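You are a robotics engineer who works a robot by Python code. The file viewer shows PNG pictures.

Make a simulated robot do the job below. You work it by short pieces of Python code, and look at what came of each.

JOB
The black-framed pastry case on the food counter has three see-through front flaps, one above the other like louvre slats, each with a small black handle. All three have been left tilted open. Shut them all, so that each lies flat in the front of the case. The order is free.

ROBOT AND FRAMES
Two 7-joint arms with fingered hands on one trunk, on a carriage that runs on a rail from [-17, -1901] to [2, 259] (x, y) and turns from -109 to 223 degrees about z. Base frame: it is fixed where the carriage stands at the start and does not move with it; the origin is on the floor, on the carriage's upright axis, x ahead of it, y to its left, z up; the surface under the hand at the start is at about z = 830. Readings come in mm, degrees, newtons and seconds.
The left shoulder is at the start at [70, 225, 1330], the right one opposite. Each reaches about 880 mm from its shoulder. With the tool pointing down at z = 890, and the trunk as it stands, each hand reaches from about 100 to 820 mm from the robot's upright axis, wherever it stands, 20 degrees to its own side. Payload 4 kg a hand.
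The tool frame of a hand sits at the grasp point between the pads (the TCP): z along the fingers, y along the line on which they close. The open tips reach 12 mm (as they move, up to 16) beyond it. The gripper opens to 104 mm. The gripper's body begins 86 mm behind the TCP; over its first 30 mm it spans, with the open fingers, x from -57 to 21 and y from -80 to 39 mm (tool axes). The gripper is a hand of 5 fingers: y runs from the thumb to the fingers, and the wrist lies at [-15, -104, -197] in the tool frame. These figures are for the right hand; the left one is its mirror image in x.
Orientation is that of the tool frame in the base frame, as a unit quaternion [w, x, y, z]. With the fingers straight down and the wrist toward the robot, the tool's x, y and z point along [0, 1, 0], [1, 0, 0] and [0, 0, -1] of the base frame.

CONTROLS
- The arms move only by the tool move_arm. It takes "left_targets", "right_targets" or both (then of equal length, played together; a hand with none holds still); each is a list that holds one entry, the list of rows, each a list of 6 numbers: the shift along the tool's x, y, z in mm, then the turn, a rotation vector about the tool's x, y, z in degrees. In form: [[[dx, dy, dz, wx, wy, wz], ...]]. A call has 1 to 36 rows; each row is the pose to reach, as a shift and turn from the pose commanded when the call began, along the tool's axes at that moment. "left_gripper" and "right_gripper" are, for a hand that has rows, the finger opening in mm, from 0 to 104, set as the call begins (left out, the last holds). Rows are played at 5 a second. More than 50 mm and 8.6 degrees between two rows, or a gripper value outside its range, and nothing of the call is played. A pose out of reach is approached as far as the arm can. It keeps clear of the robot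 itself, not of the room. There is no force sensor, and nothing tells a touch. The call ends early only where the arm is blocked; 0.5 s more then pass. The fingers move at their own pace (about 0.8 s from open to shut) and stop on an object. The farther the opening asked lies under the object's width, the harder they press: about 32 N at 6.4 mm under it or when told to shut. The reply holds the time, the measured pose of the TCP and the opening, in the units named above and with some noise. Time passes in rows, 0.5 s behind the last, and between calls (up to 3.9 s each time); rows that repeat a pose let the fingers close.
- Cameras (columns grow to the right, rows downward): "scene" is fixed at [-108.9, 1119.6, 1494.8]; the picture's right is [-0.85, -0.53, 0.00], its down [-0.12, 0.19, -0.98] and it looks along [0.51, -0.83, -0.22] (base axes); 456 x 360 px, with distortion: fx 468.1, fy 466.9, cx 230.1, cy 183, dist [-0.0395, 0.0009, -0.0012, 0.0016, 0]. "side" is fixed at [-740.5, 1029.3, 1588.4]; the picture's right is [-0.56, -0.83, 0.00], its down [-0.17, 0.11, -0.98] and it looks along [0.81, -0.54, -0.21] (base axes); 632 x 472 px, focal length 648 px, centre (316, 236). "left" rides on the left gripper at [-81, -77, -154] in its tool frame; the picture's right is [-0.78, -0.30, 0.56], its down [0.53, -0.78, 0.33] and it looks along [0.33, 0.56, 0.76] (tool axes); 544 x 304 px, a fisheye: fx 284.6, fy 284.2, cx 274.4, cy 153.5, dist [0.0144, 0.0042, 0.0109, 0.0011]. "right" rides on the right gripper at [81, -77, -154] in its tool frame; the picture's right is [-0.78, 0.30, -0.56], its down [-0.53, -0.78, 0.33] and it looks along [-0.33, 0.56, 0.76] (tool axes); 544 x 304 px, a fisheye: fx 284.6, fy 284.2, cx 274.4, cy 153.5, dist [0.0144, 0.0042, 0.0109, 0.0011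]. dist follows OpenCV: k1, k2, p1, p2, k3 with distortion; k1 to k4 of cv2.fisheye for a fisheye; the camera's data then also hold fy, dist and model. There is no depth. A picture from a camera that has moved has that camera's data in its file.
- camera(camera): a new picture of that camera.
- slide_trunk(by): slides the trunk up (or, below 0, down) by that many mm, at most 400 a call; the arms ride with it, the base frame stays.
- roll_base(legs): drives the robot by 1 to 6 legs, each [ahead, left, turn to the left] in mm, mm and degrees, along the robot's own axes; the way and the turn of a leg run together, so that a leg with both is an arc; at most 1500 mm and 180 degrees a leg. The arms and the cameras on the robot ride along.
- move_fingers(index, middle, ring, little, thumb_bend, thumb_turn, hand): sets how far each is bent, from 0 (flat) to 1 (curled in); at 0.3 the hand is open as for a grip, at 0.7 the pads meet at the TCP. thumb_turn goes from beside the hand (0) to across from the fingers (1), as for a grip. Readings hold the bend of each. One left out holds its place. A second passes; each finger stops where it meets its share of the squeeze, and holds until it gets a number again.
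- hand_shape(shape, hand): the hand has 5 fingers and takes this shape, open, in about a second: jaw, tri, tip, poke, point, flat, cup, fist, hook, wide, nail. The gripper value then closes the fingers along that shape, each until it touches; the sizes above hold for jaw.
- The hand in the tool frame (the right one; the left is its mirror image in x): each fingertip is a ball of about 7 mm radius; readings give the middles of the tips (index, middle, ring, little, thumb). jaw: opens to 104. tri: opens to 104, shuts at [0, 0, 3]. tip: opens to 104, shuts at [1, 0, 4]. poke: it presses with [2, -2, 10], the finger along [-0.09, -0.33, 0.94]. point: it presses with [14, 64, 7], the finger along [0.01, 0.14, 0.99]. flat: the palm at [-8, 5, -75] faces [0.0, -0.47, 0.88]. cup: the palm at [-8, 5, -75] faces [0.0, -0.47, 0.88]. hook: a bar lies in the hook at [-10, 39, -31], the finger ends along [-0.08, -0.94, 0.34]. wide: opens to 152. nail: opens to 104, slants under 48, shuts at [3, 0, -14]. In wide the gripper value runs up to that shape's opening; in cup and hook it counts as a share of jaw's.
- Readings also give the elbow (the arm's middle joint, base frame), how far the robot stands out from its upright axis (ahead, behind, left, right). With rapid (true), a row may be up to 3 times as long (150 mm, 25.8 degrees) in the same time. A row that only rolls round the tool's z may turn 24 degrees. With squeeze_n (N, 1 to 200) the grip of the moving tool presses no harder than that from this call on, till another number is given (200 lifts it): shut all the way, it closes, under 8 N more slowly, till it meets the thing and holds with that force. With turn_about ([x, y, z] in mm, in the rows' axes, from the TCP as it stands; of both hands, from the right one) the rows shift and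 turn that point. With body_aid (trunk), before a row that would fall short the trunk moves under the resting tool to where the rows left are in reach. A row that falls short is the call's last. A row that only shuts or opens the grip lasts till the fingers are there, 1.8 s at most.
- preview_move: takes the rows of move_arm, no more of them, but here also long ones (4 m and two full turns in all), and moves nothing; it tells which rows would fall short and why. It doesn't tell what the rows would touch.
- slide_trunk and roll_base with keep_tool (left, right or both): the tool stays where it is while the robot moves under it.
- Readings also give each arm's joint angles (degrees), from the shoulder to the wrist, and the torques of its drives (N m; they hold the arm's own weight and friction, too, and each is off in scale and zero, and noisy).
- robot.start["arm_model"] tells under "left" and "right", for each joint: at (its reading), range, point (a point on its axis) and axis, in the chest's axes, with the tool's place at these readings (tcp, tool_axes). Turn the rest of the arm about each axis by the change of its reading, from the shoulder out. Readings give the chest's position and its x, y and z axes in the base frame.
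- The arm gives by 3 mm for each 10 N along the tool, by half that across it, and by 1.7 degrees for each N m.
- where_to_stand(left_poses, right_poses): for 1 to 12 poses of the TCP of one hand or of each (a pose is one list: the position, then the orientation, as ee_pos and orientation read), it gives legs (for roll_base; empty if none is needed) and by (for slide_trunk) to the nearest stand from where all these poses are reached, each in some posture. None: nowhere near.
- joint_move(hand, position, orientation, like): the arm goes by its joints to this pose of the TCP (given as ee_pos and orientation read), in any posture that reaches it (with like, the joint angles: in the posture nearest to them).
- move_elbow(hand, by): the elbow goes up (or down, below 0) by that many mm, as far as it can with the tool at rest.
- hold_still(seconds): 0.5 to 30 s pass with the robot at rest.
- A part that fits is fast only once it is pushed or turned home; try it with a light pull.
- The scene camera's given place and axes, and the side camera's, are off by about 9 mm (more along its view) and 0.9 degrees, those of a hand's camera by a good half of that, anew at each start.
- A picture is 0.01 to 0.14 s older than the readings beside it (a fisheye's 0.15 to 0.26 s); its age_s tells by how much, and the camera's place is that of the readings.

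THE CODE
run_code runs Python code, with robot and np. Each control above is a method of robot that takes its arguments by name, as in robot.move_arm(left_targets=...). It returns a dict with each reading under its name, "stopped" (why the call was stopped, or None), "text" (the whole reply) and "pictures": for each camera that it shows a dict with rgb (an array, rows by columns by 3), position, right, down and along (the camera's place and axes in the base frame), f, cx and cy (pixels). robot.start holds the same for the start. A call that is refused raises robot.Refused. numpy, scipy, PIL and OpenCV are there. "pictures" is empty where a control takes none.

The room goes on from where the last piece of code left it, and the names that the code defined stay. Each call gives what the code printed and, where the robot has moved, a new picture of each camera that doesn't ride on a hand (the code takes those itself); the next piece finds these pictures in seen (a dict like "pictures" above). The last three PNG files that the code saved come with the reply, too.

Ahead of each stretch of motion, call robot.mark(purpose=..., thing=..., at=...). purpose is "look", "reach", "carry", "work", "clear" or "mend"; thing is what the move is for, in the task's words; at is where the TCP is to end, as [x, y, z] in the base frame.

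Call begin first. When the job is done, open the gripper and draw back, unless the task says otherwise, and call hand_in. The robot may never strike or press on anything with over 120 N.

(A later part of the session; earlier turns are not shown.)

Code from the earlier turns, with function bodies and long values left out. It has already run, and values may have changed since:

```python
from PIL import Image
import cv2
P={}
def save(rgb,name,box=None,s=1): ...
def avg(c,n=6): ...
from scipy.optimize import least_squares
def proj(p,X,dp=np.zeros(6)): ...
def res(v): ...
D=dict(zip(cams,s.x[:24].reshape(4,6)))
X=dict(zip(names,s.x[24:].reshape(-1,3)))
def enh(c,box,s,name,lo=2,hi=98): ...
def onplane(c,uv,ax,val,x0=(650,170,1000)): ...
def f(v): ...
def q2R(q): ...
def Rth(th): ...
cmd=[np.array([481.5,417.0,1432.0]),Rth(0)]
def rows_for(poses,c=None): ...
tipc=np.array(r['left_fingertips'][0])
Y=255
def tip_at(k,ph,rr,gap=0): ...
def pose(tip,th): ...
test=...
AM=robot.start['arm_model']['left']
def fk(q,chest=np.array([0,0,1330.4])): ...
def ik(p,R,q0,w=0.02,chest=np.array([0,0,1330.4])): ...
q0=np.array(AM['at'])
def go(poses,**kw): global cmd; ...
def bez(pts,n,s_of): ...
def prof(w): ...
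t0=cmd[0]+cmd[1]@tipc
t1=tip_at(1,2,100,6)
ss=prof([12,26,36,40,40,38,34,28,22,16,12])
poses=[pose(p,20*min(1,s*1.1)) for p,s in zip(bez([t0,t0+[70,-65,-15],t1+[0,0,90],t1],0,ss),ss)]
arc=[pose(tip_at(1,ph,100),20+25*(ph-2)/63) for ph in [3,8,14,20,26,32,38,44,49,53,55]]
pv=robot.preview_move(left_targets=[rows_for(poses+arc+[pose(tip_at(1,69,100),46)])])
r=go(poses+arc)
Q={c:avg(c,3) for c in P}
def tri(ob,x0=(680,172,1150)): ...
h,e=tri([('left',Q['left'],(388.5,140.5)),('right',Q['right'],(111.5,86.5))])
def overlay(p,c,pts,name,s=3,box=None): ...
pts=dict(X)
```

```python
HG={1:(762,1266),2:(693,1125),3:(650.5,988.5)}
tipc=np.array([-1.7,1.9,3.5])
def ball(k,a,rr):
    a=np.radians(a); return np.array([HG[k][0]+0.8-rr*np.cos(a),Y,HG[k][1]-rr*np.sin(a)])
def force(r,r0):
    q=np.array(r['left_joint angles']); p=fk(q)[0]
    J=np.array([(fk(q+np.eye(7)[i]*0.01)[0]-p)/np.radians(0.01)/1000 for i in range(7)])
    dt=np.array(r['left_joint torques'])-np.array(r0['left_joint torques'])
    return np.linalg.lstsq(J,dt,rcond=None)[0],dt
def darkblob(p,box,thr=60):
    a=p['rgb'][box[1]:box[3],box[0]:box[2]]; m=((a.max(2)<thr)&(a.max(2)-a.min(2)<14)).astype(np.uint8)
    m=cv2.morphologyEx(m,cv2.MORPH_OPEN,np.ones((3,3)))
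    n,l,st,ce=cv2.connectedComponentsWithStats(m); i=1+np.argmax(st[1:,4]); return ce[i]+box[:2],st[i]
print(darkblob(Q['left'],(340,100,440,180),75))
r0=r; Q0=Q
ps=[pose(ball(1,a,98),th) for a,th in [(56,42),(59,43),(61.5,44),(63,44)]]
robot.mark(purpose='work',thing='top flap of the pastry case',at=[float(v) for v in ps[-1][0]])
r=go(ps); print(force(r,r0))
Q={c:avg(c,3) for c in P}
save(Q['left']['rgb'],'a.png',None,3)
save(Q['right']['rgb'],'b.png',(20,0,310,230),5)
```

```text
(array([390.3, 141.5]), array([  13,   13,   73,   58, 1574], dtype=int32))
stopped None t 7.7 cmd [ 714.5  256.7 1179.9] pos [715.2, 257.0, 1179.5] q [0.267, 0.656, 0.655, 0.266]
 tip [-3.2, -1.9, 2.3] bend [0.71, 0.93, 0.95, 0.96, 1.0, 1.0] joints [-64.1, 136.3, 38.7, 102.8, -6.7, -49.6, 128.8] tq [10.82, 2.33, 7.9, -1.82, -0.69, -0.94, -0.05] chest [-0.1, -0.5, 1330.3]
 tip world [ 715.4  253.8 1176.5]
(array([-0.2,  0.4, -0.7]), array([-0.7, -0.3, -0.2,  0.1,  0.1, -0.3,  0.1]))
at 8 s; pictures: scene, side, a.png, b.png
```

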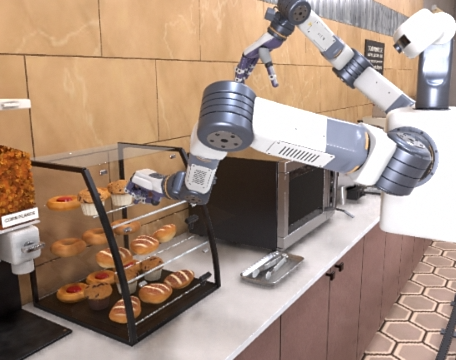

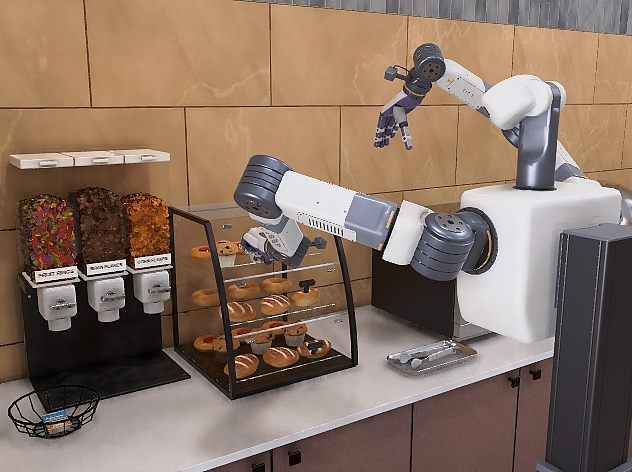

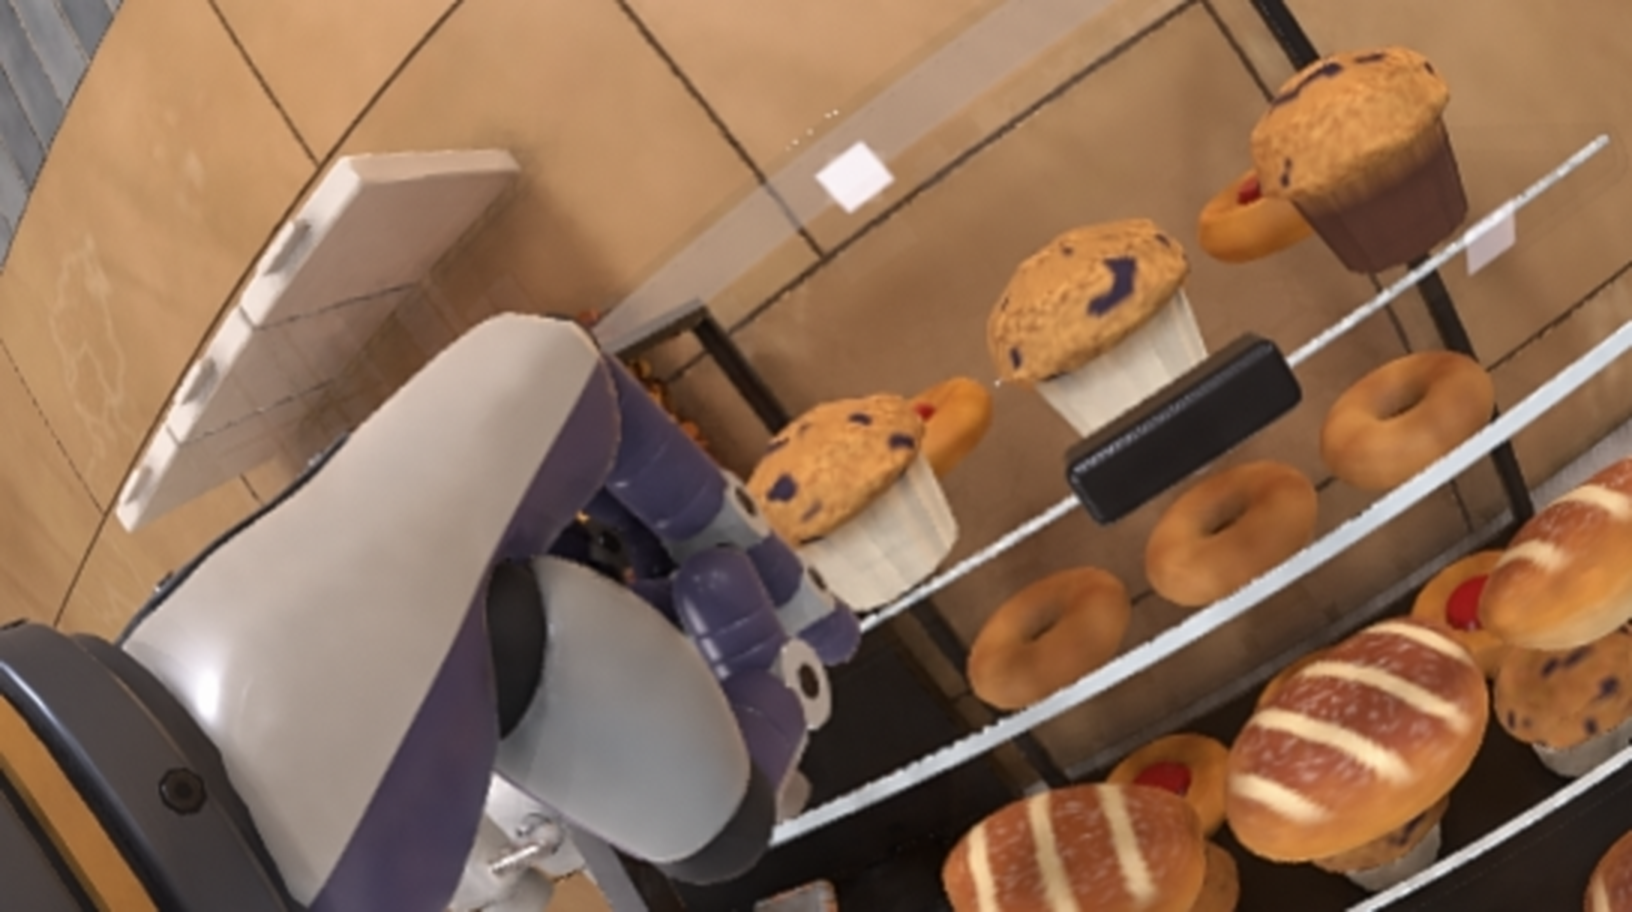

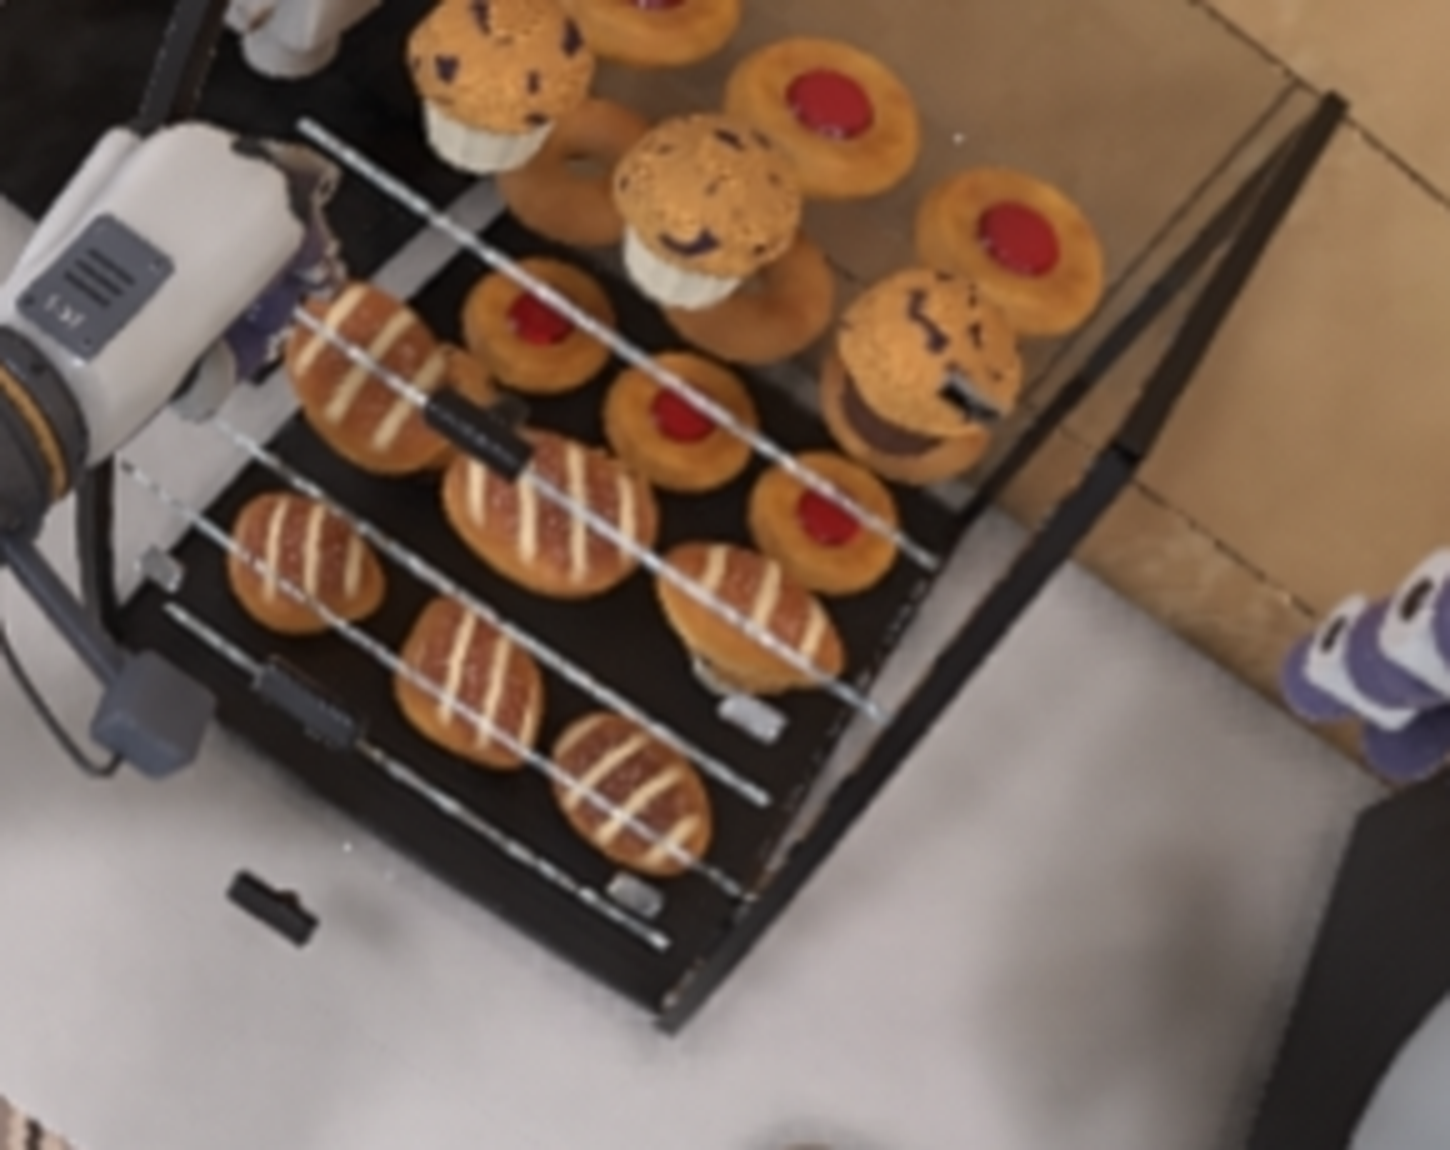

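```python
def ang(k,h):
    a=h[[0,2]]-HG[k]; return np.linalg.norm(a).round(1),np.degrees(np.arctan2(-a[1],-a[0])).round(1)
b0=darkblob(Q0['left'],(340,100,440,180),75); b1=darkblob(Q['left'],(340,100,450,185),75); print(b0,b1)
for q_,ul,ur in [(Q0,b0[0],(111.1,87.1)),(Q,b1[0],(115.1,86.3))]:
    h,e=tri([('left',q_['left'],ul),('right',q_['right'],ur)]); print(h,e,ang(1,h))
    # on the known circle, per camera
    for c,u in (('left',ul),('right',ur)):
        f=lambda v: proj(q_[c],[762-108.5*np.cos(np.radians(v[0])),171.4+v[1],1266-108.5*np.sin(np.radians(v[0]))],D[c])[0]-u
        print(c,least_squares(lambda v:np.r_[f(v),v[1]],[45,0]).x)
print([ang(k,X['H%d'%k]) for k in (1,2,3)])
save(Q['scene']['rgb'],'a.png',(70,130,230,260),7)
save(Q['side']['rgb'],'b.png',(190,190,370,320),7)
```

```text
(array([390.3, 141.5]), array([  13,   13,   73,   58, 1574], dtype=int32)) (array([396.4, 144.1]), array([  19,   15,   73,   59, 1602], dtype=int32))
[ 681.3  168.9 1193.3] [-0.8  0.1  1.6  2.2] (np.float64(108.6), np.float64(42.0))
left [42.3 -2.3]
right [41.7  0.5]
[ 694.   168.4 1181.4] [-0.7  0.1  1.5  1.9] (np.float64(108.5), np.float64(51.2))
left [51.4 -2.6]
right [52.1  0.4]
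[(np.float64(108.5), np.float64(-11.7)), (np.float64(99.5), np.float64(-4.4)), (np.float64(95.3), np.float64(6.5))]
at 8 s; pictures: a.png, b.png
```

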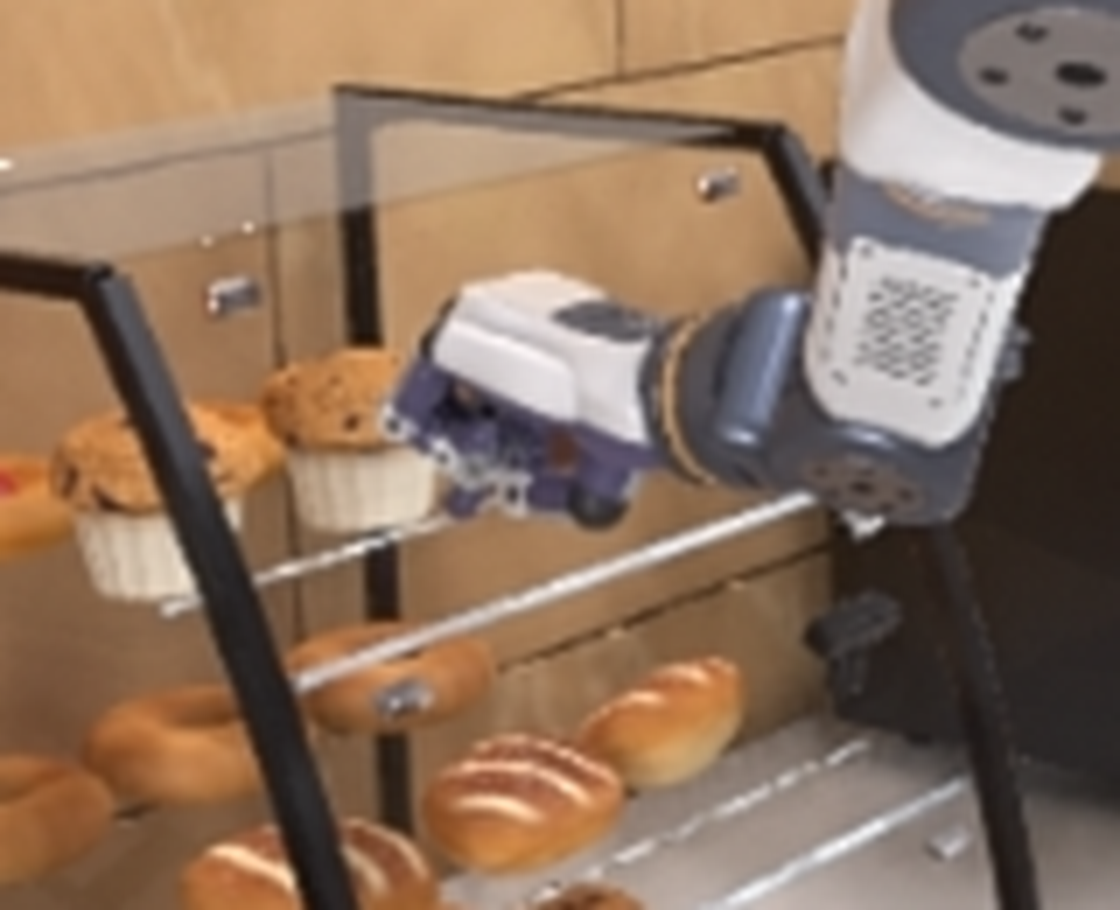

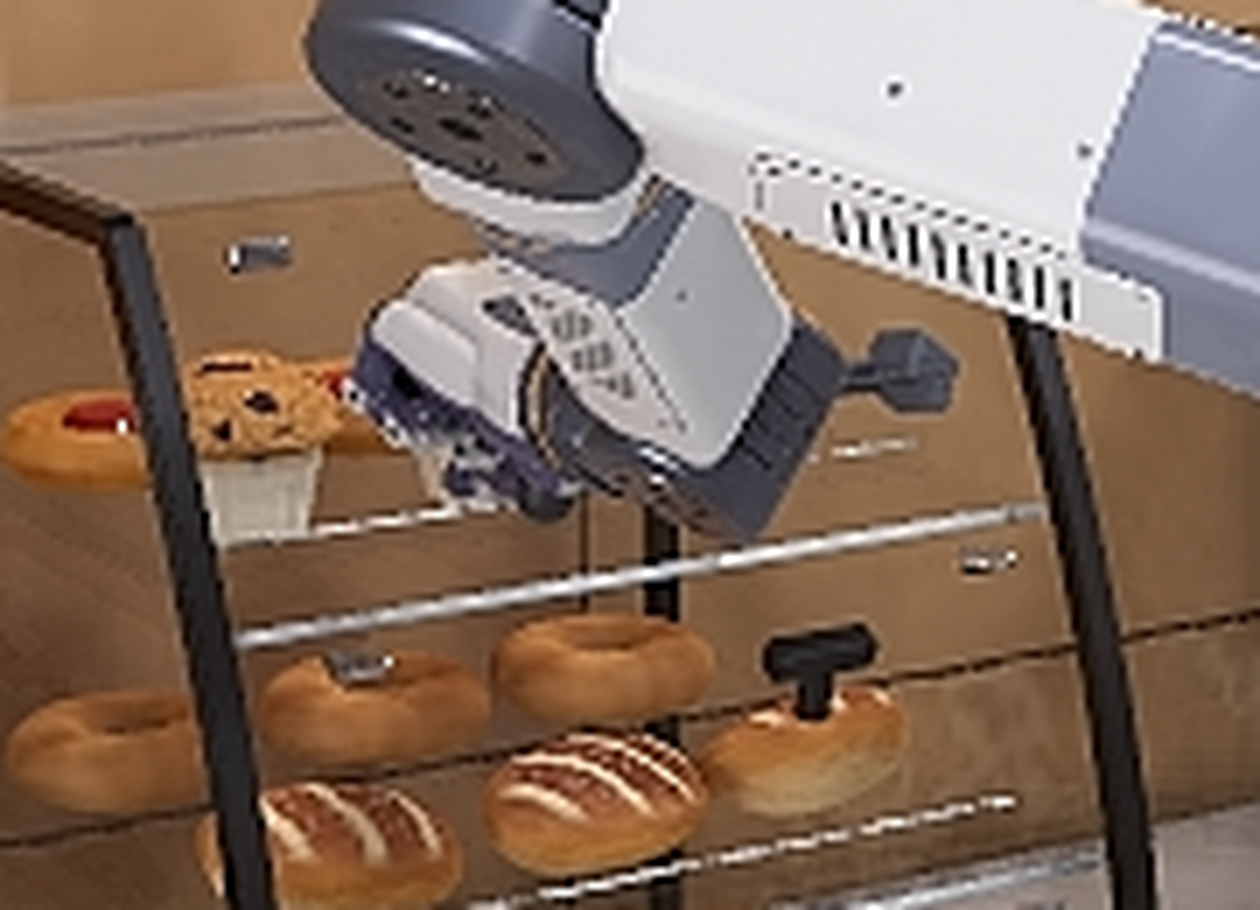

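```python
def hang(k,p,c,u):
    R_=ang(k,X['H%d'%k])[0]
    f=lambda v: np.r_[proj(p,[HG[k][0]-R_*np.cos(np.radians(v[0])),170+v[1],HG[k][1]-R_*np.sin(np.radians(v[0]))],D[c])[0]-u,0.3*v[1]]
    return least_squares(f,[50,0]).x
r1=r; Q1=Q
ps=[pose(ball(1,a,98),th) for a,th in [(64.7,45),(66.2,46)]]
r=go(ps); print(force(r,r1))
Q={c:avg(c,3) for c in P}
b=darkblob(Q['left'],(340,100,460,190),75); print(b,hang(1,Q['left'],'left',b[0]),hang(1,Q1['left'],'left',b1[0]))
save(Q['left']['rgb'],'a.png',None,3)
save(np.hstack([Q1['right']['rgb'][50:120,70:150],Q['right']['rgb'][50:120,70:150]]),'b.png',None,9)
```

```text
stopped None t 8.6 cmd [ 719.4  256.7 1177.4] pos [718.1, 256.8, 1178.3] q [0.276, 0.651, 0.651, 0.276]
 tip [-3.2, -1.9, 2.3] bend [0.71, 0.93, 0.95, 0.96, 1.0, 1.0] joints [-65.9, 136.5, 39.6, 101.8, -9.2, -50.8, 130.2] tq [11.21, 2.88, 8.04, -2.25, -0.93, -0.79, -0.04] chest [-0.1, -0.8, 1329.9]
 tip world [ 718.4  253.6 1175.3]
(array([ 2.6, -0.7, -0.3]), array([ 0.4,  0.5,  0.1, -0.4, -0.2,  0.1,  0. ]))
(array([396.6, 148.5]), array([  19,   19,   74,   59, 1586], dtype=int32)) [58.5 -1.2] [51.5 -1.9]
at 9 s; pictures: scene, side, a.png, b.png
```

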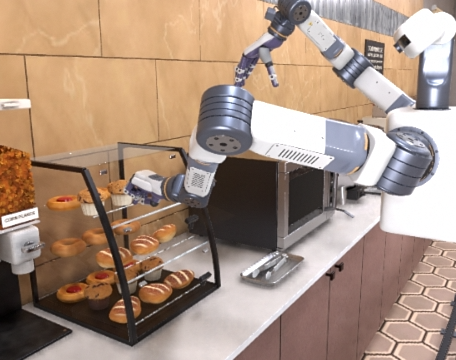

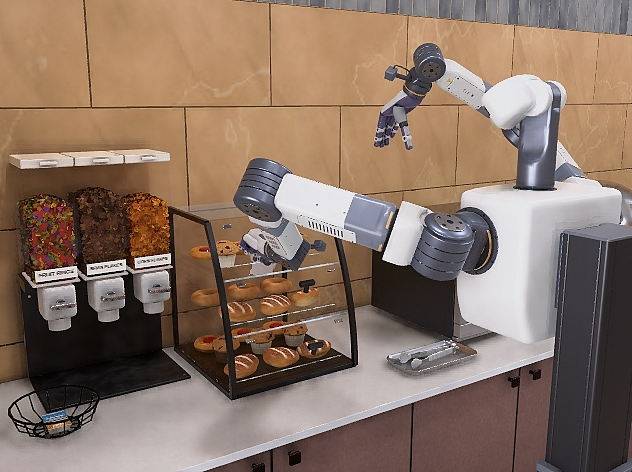

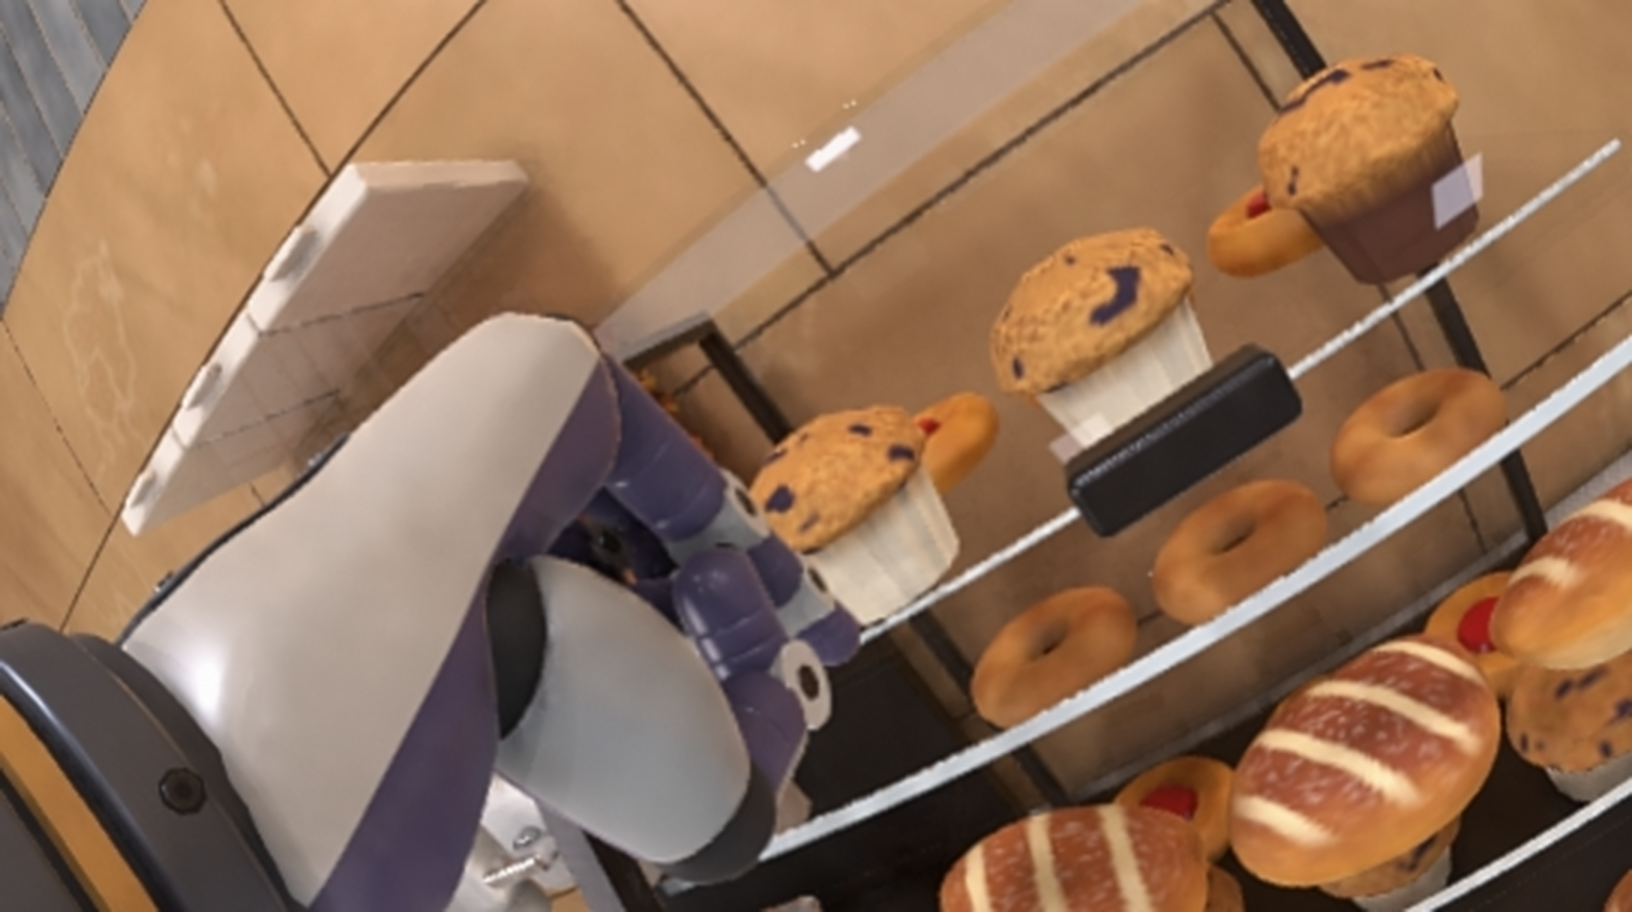

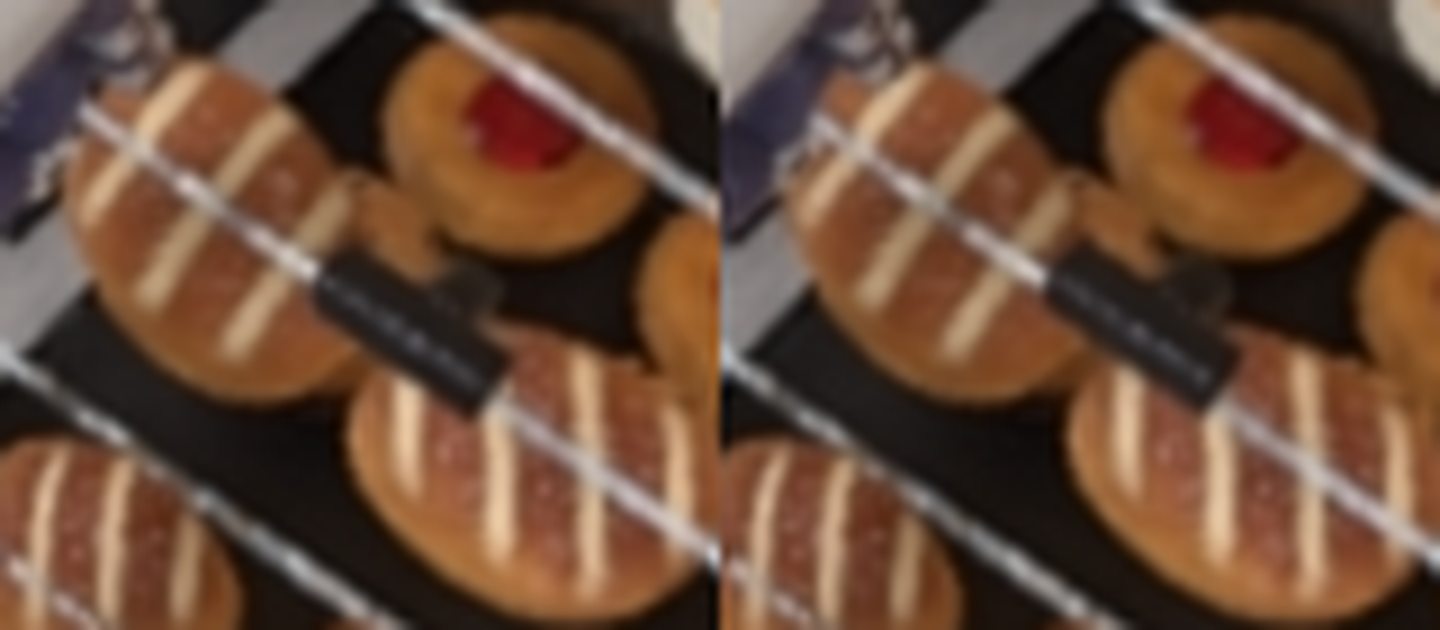

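```python
r2=r; Q2=Q
ps=[pose(ball(1,a,97),th) for a,th in [(67.3,44.5),(69,43.5)]]
print(robot.preview_move(left_targets=[rows_for(ps)])['text'])
r=go(ps); print(force(r,r2))
Q={c:avg(c,3) for c in P}
b=darkblob(Q['left'],(340,100,460,190),75); print(b)
save(Q['left']['rgb'],'a.png',None,3)
save(np.hstack([Q2['right']['rgb'][50:120,70:150],Q['right']['rgb'][50:120,70:150]]),'b.png',None,9)
for q_ in (Q0,Q1,Q2,Q):
    bb=darkblob(q_['right'],(100,75,130,99),62); print(bb)
```

```text
every row is in reach
left fingertips at the last pose, as now bent (base frame): [[725.0, 254.0, 1174.0], [689.0, 266.0, 1208.0], [682.0, 282.0, 1212.0], [675.0, 294.0, 1216.0], [694.0, 251.0, 1204.0]]
stopped None t 9.5 cmd [ 724.3  256.7 1176.7] pos [721.1, 257.1, 1180.0] q [0.262, 0.656, 0.657, 0.262]
 tip [-3.0, -3.4, 1.7] bend [0.72, 0.93, 0.95, 0.96, 1.0, 1.0] joints [-64.4, 137.3, 39.0, 101.0, -5.2, -48.1, 128.5] tq [11.2, 3.2, 7.38, -3.73, -0.75, -0.97, -0.04] chest [-2.9, 0.2, 1330.5]
 tip world [ 719.8  254.1 1176.4]
(array([ 6. ,  0.2, -1.9]), array([-0. ,  0.3, -0.7, -1.5,  0.2, -0.2,  0. ]))
(array([399.9, 151.4]), array([  22,   23,   74,   58, 1623], dtype=int32))
(array([112.3,  87.4]), array([  3,   5,  19,  15, 113], dtype=int32))
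(array([116. ,  85.1]), array([ 7,  5, 18, 13, 76], dtype=int32))
(array([116.2,  84.5]), array([ 7,  4, 18, 14, 98], dtype=int32))
(array([116. ,  83.8]), array([ 8,  4, 17, 11, 98], dtype=int32))
at 9 s; pictures: scene, side, a.png, b.png
```

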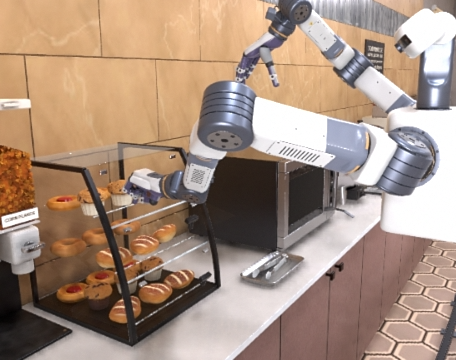

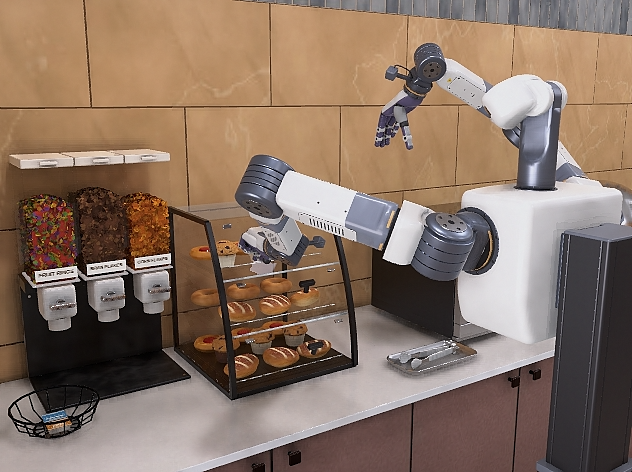

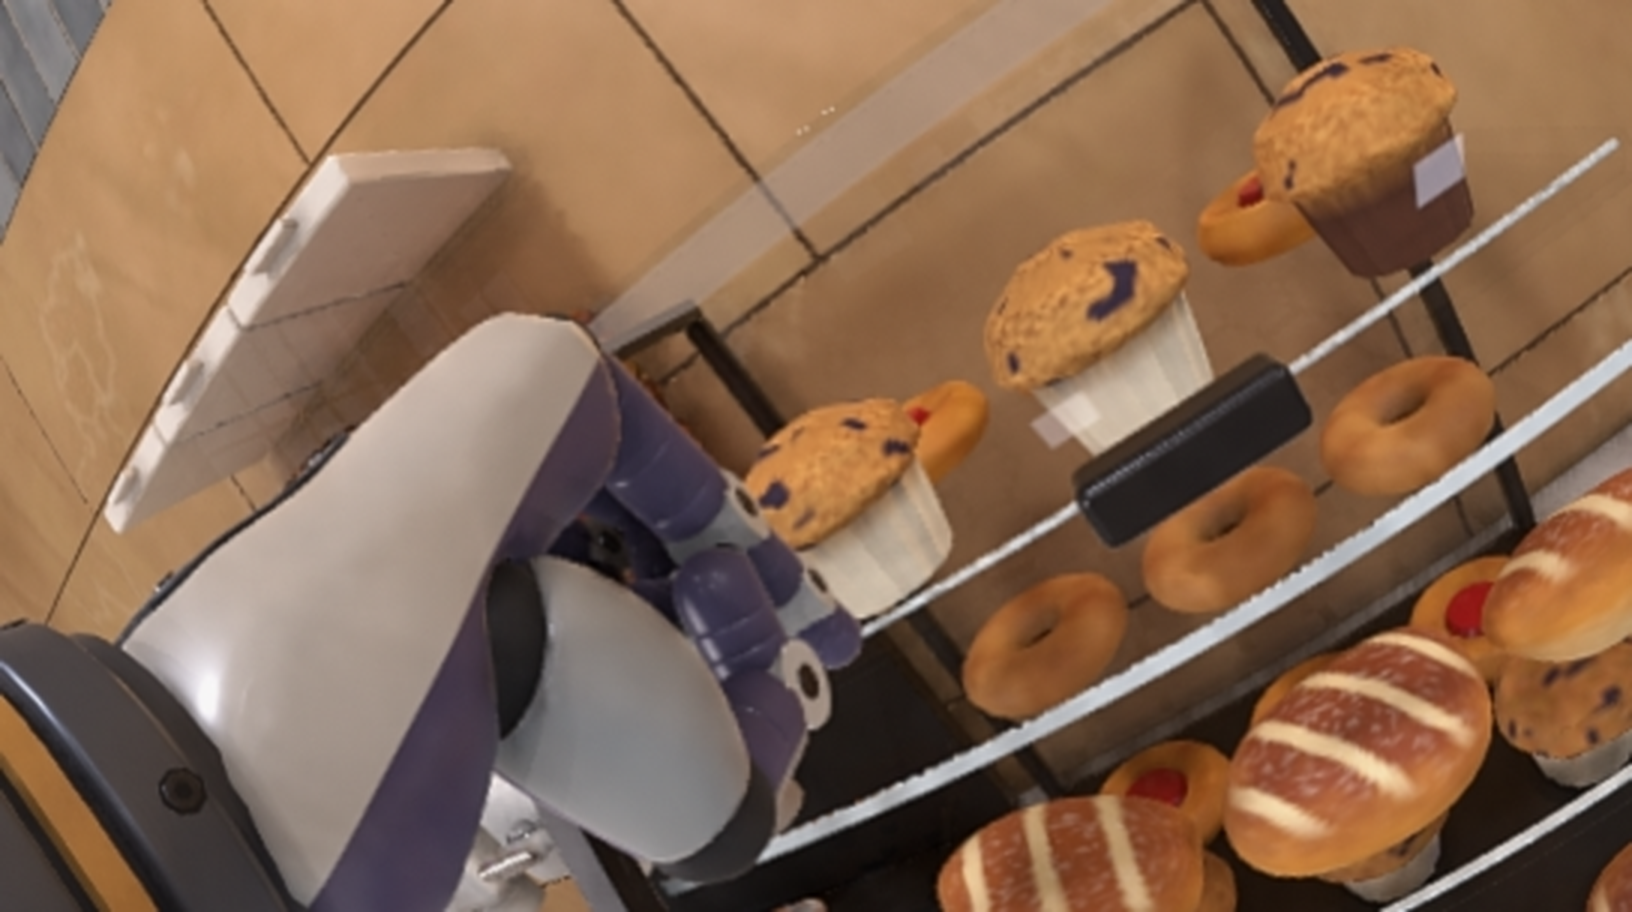

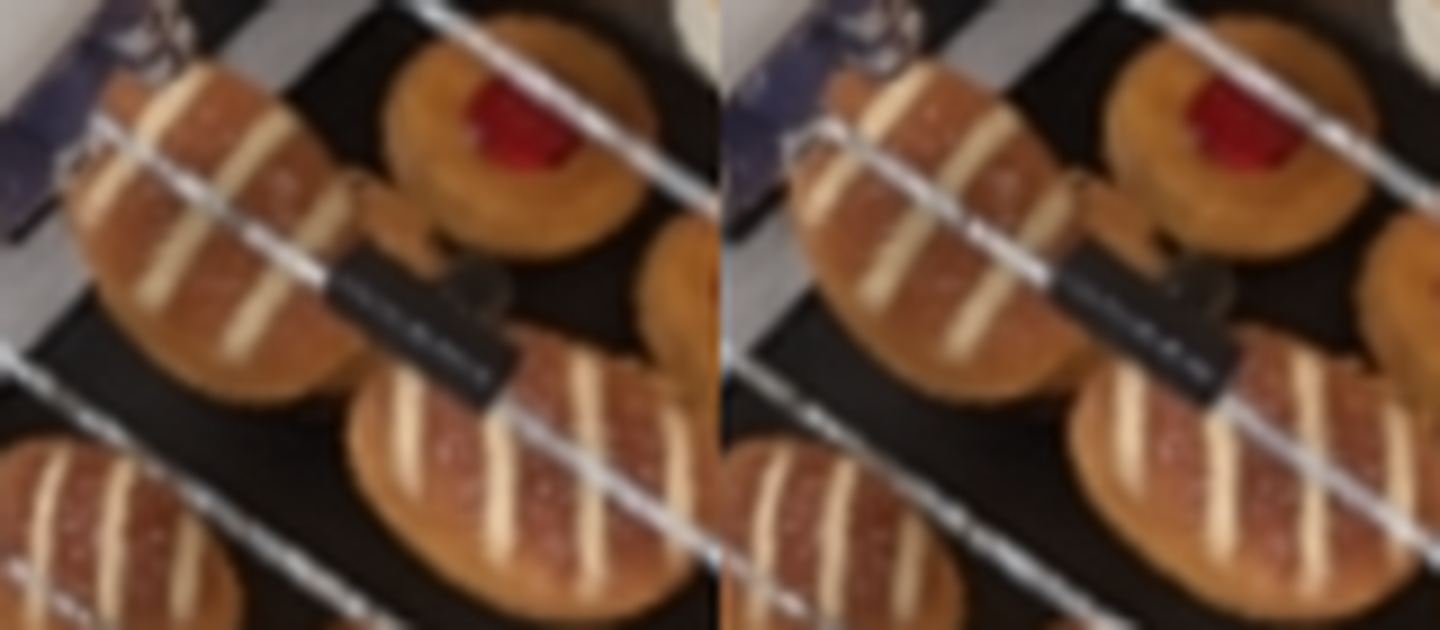

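```python
tipc=np.array([-2.5,0,3.0])
t0=np.array([722,Y,1176.]); t1=ball(2,-4,90)
ss=prof([10,20,26,26,22,14,7])
ps=[pose(p,43.5-11.5*s) for p,s in zip(bez([t0,t0+[-40,0,12],t1+[15,0,35],t1],0,ss),ss)]
pv=robot.preview_move(left_targets=[rows_for(ps)]); print(pv['text'],t1); assert 'every row' in pv['text']
robot.mark(purpose='reach',thing='middle flap of the pastry case',at=[float(v) for v in ps[-1][0]])
r=go(ps)
Qa={c:avg(c,3) for c in P}
save(np.hstack([Q['right']['rgb'][50:120,70:150],Qa['right']['rgb'][50:120,70:150]]),'b.png',None,9)
r=robot.slide_trunk(by=-240,keep_tool='left'); print(r['text'])
Q={c:avg(c,3) for c in P}
save(np.vstack([Q['left']['rgb'],Q['right']['rgb']]),'a.png',None,2)
```

```text
every row is in reach
left fingertips at the last pose, as now bent (base frame): [[601.0, 255.0, 1131.0], [575.0, 267.0, 1172.0], [568.0, 283.0, 1177.0], [562.0, 295.0, 1182.0], [579.0, 252.0, 1167.0]] [ 604.   255.  1131.3]
stopped None t 11.4 cmd [ 602.4  257.5 1133.8] pos [603.5, 259.5, 1133.0] q [0.195, 0.679, 0.681, 0.195]
 tip [-3.1, 1.2, 3.0] bend [0.71, 0.93, 0.95, 0.96, 1.0, 1.0] joints [-56.5, 128.7, 30.9, 122.4, 2.1, -53.9, 121.4] tq [9.62, 2.73, 7.45, -1.25, -0.83, -0.54, -0.03] chest [0.5, -1.1, 1329.5]
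 tip world [ 606.1  256.4 1131.1]
clock: 15.5
left_ee_pos: [603.7, 259.5, 1132.8]
left_orientation: [0.195, 0.679, 0.681, 0.195]
left_finger_gap: 0.0
left_shape: poke
left_bend: [0.71, 0.93, 0.95, 0.96, 1.0, 1.0]
left_fingertips: [[-3.1, 1.2, 3.0], [8.6, -3.3, -47.4], [24.3, -7.0, -54.5], [36.9, -9.1, -61.9], [-6.3, -3.9, -41.4]]
left_joint angles: [-14.5, 139.4, 21.7, 117.7, 52.0, -33.6, 94.9]
left_joint torques: [6.76, 5.5, 6.49, -4.21, -0.85, -0.29, 0.05]
left_elbow: [152.5, 441.4, 1340.6]
right_ee_pos: [517.7, -38.6, 1235.8]
right_orientation: [0.0, 0.707, 0.707, -0.001]
right_finger_gap: 103.4
right_shape: jaw
right_bend: [0.3, 0.3, 0.3, 0.3, 0.3, 0.97]
right_fingertips: [[6.0, 57.6, 3.3], [-11.1, 59.6, 3.1], [-28.3, 58.9, 0.4], [-42.6, 57.2, -19.1], [0.4, -59.2, 2.1]]
right_joint angles: [124.0, 20.3, -74.6, 85.2, -94.1, 104.0, -116.1]
right_joint torques: [14.68, 0.38, 6.96, -2.59, -0.69, -0.52, 0.22]
right_elbow: [337.2, -324.3, 1276.7]
trunk travel left (down, up): [-585.0, 355.0]
robot x, y, heading: [0.3, -3.1, 0.4]
stands out: [627.0, 228.0, 520.0, 2122.0]
chest position: [0.8, 0.2, 1092.1]
chest axes: [[1.0, 0.0, 0.0001], [0.0, 1.0, 0.0], [-0.0001, 0.0, 1.0]]
at 15 s; pictures: scene, side, b.png, a.png
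```

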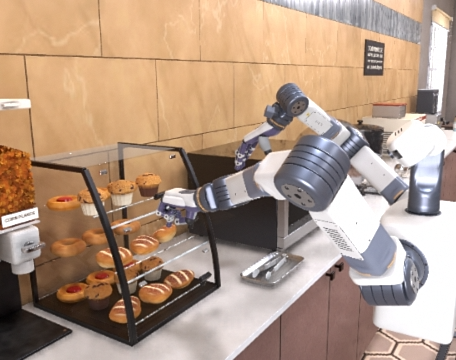

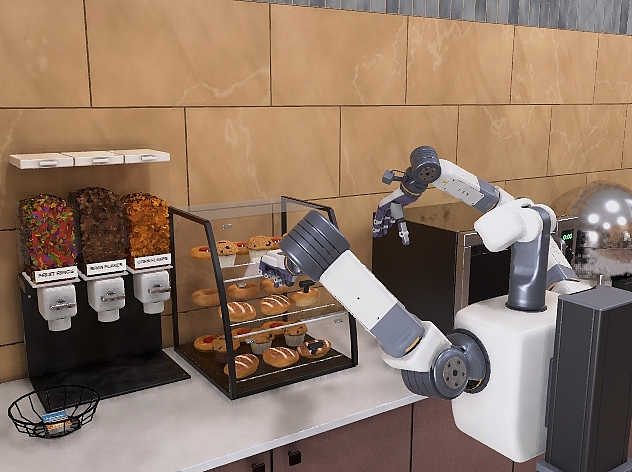

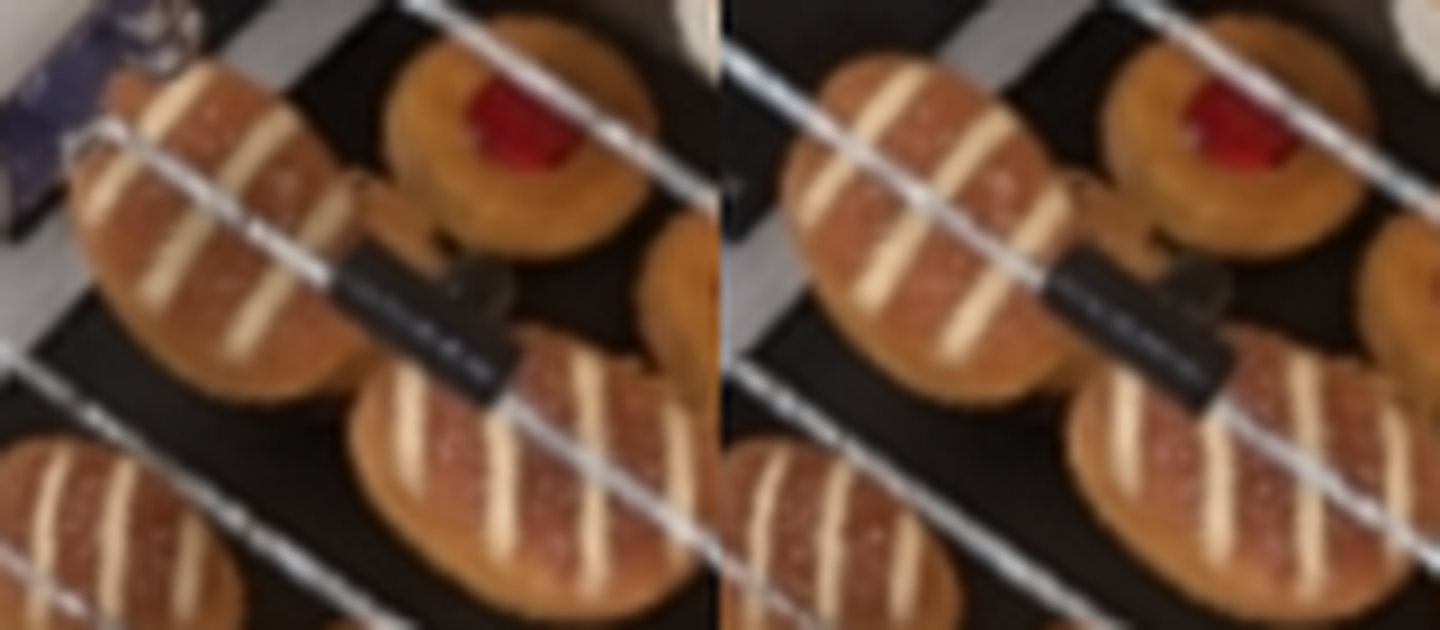

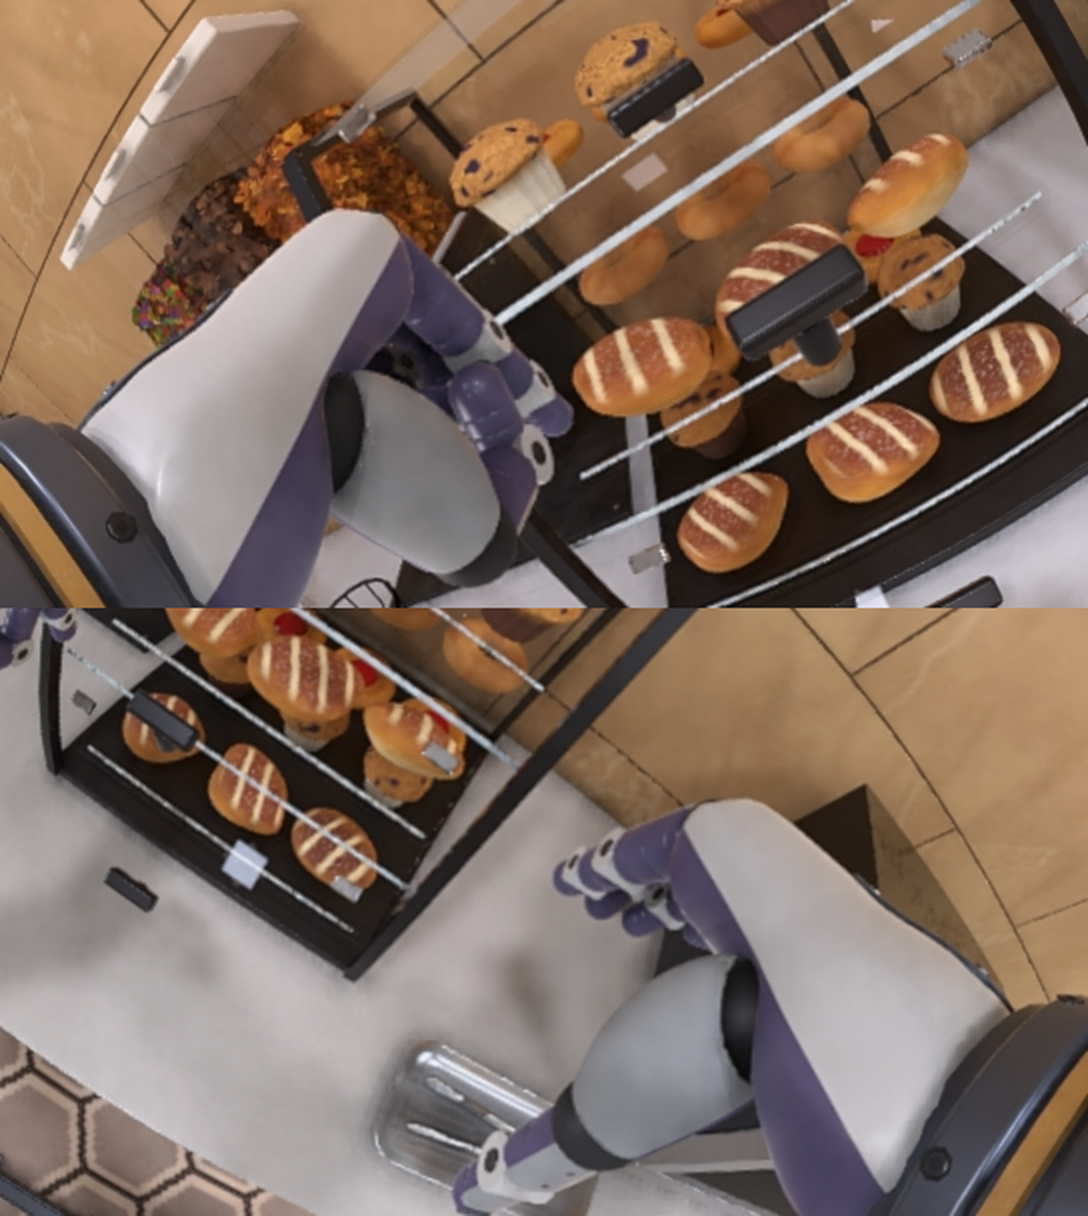

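```python
cmd=[np.array([603.6,259.5,1132.9]),Rth(32)]
tipc=np.array([-3,0,2.7])
def pose2(k,a,rr,th): return pose(ball(k,a,rr),th)
A=[0,6,13,21,29,37,45,53,60,66,70.5,74,76.5]
ps=[pose2(2,a,91,32+26*(a+4)/80.5) for a in A]
later=[pose2(3,10,88,42),pose2(3,55,88,50),pose2(3,91,88,58)]
pv=robot.preview_move(left_targets=[rows_for(ps+later)]); print(pv['text']); assert 'every row' in pv['text']
robot.mark(purpose='work',thing='middle flap of the pastry case',at=[float(v) for v in ps[-1][0]])
r=go(ps)
def tipang(k,r):
    t=np.array(r['left_ee_pos'])+q2R(r['left_orientation'])@np.array(r['left_fingertips'][0]); return ang(k,t-[.8,0,0])
print(tipang(2,r))
Q={c:avg(c,3) for c in P}
save(np.vstack([Q['left']['rgb'],Q['right']['rgb']]),'a.png',None,2)
save(Q['scene']['rgb'],'b.png',(10,120,250,360),4.5)
```

```text
every row is in reach
left fingertips at the last pose, as now bent (base frame): [[653.0, 254.0, 901.0], [608.0, 266.0, 923.0], [600.0, 282.0, 925.0], [593.0, 294.0, 927.0], [614.0, 251.0, 921.0]]
stopped None t 18.5 cmd [ 670.3  258.  1037.9] pos [667.6, 256.8, 1037.4] q [0.344, 0.62, 0.617, 0.341]
 tip [-2.9, -2.4, 2.0] bend [0.71, 0.93, 0.95, 0.96, 1.0, 1.0] joints [-53.2, 129.6, 36.0, 116.6, -14.5, -60.9, 129.1] tq [9.6, 5.07, 8.29, -2.37, -1.04, -0.56, 0.06] chest [-1.1, -0.8, 1089.4]
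 tip world [ 668.   253.9 1034.3]
(np.float64(94.3), np.float64(74.1))
at 18 s; pictures: scene, side, a.png, b.png
```

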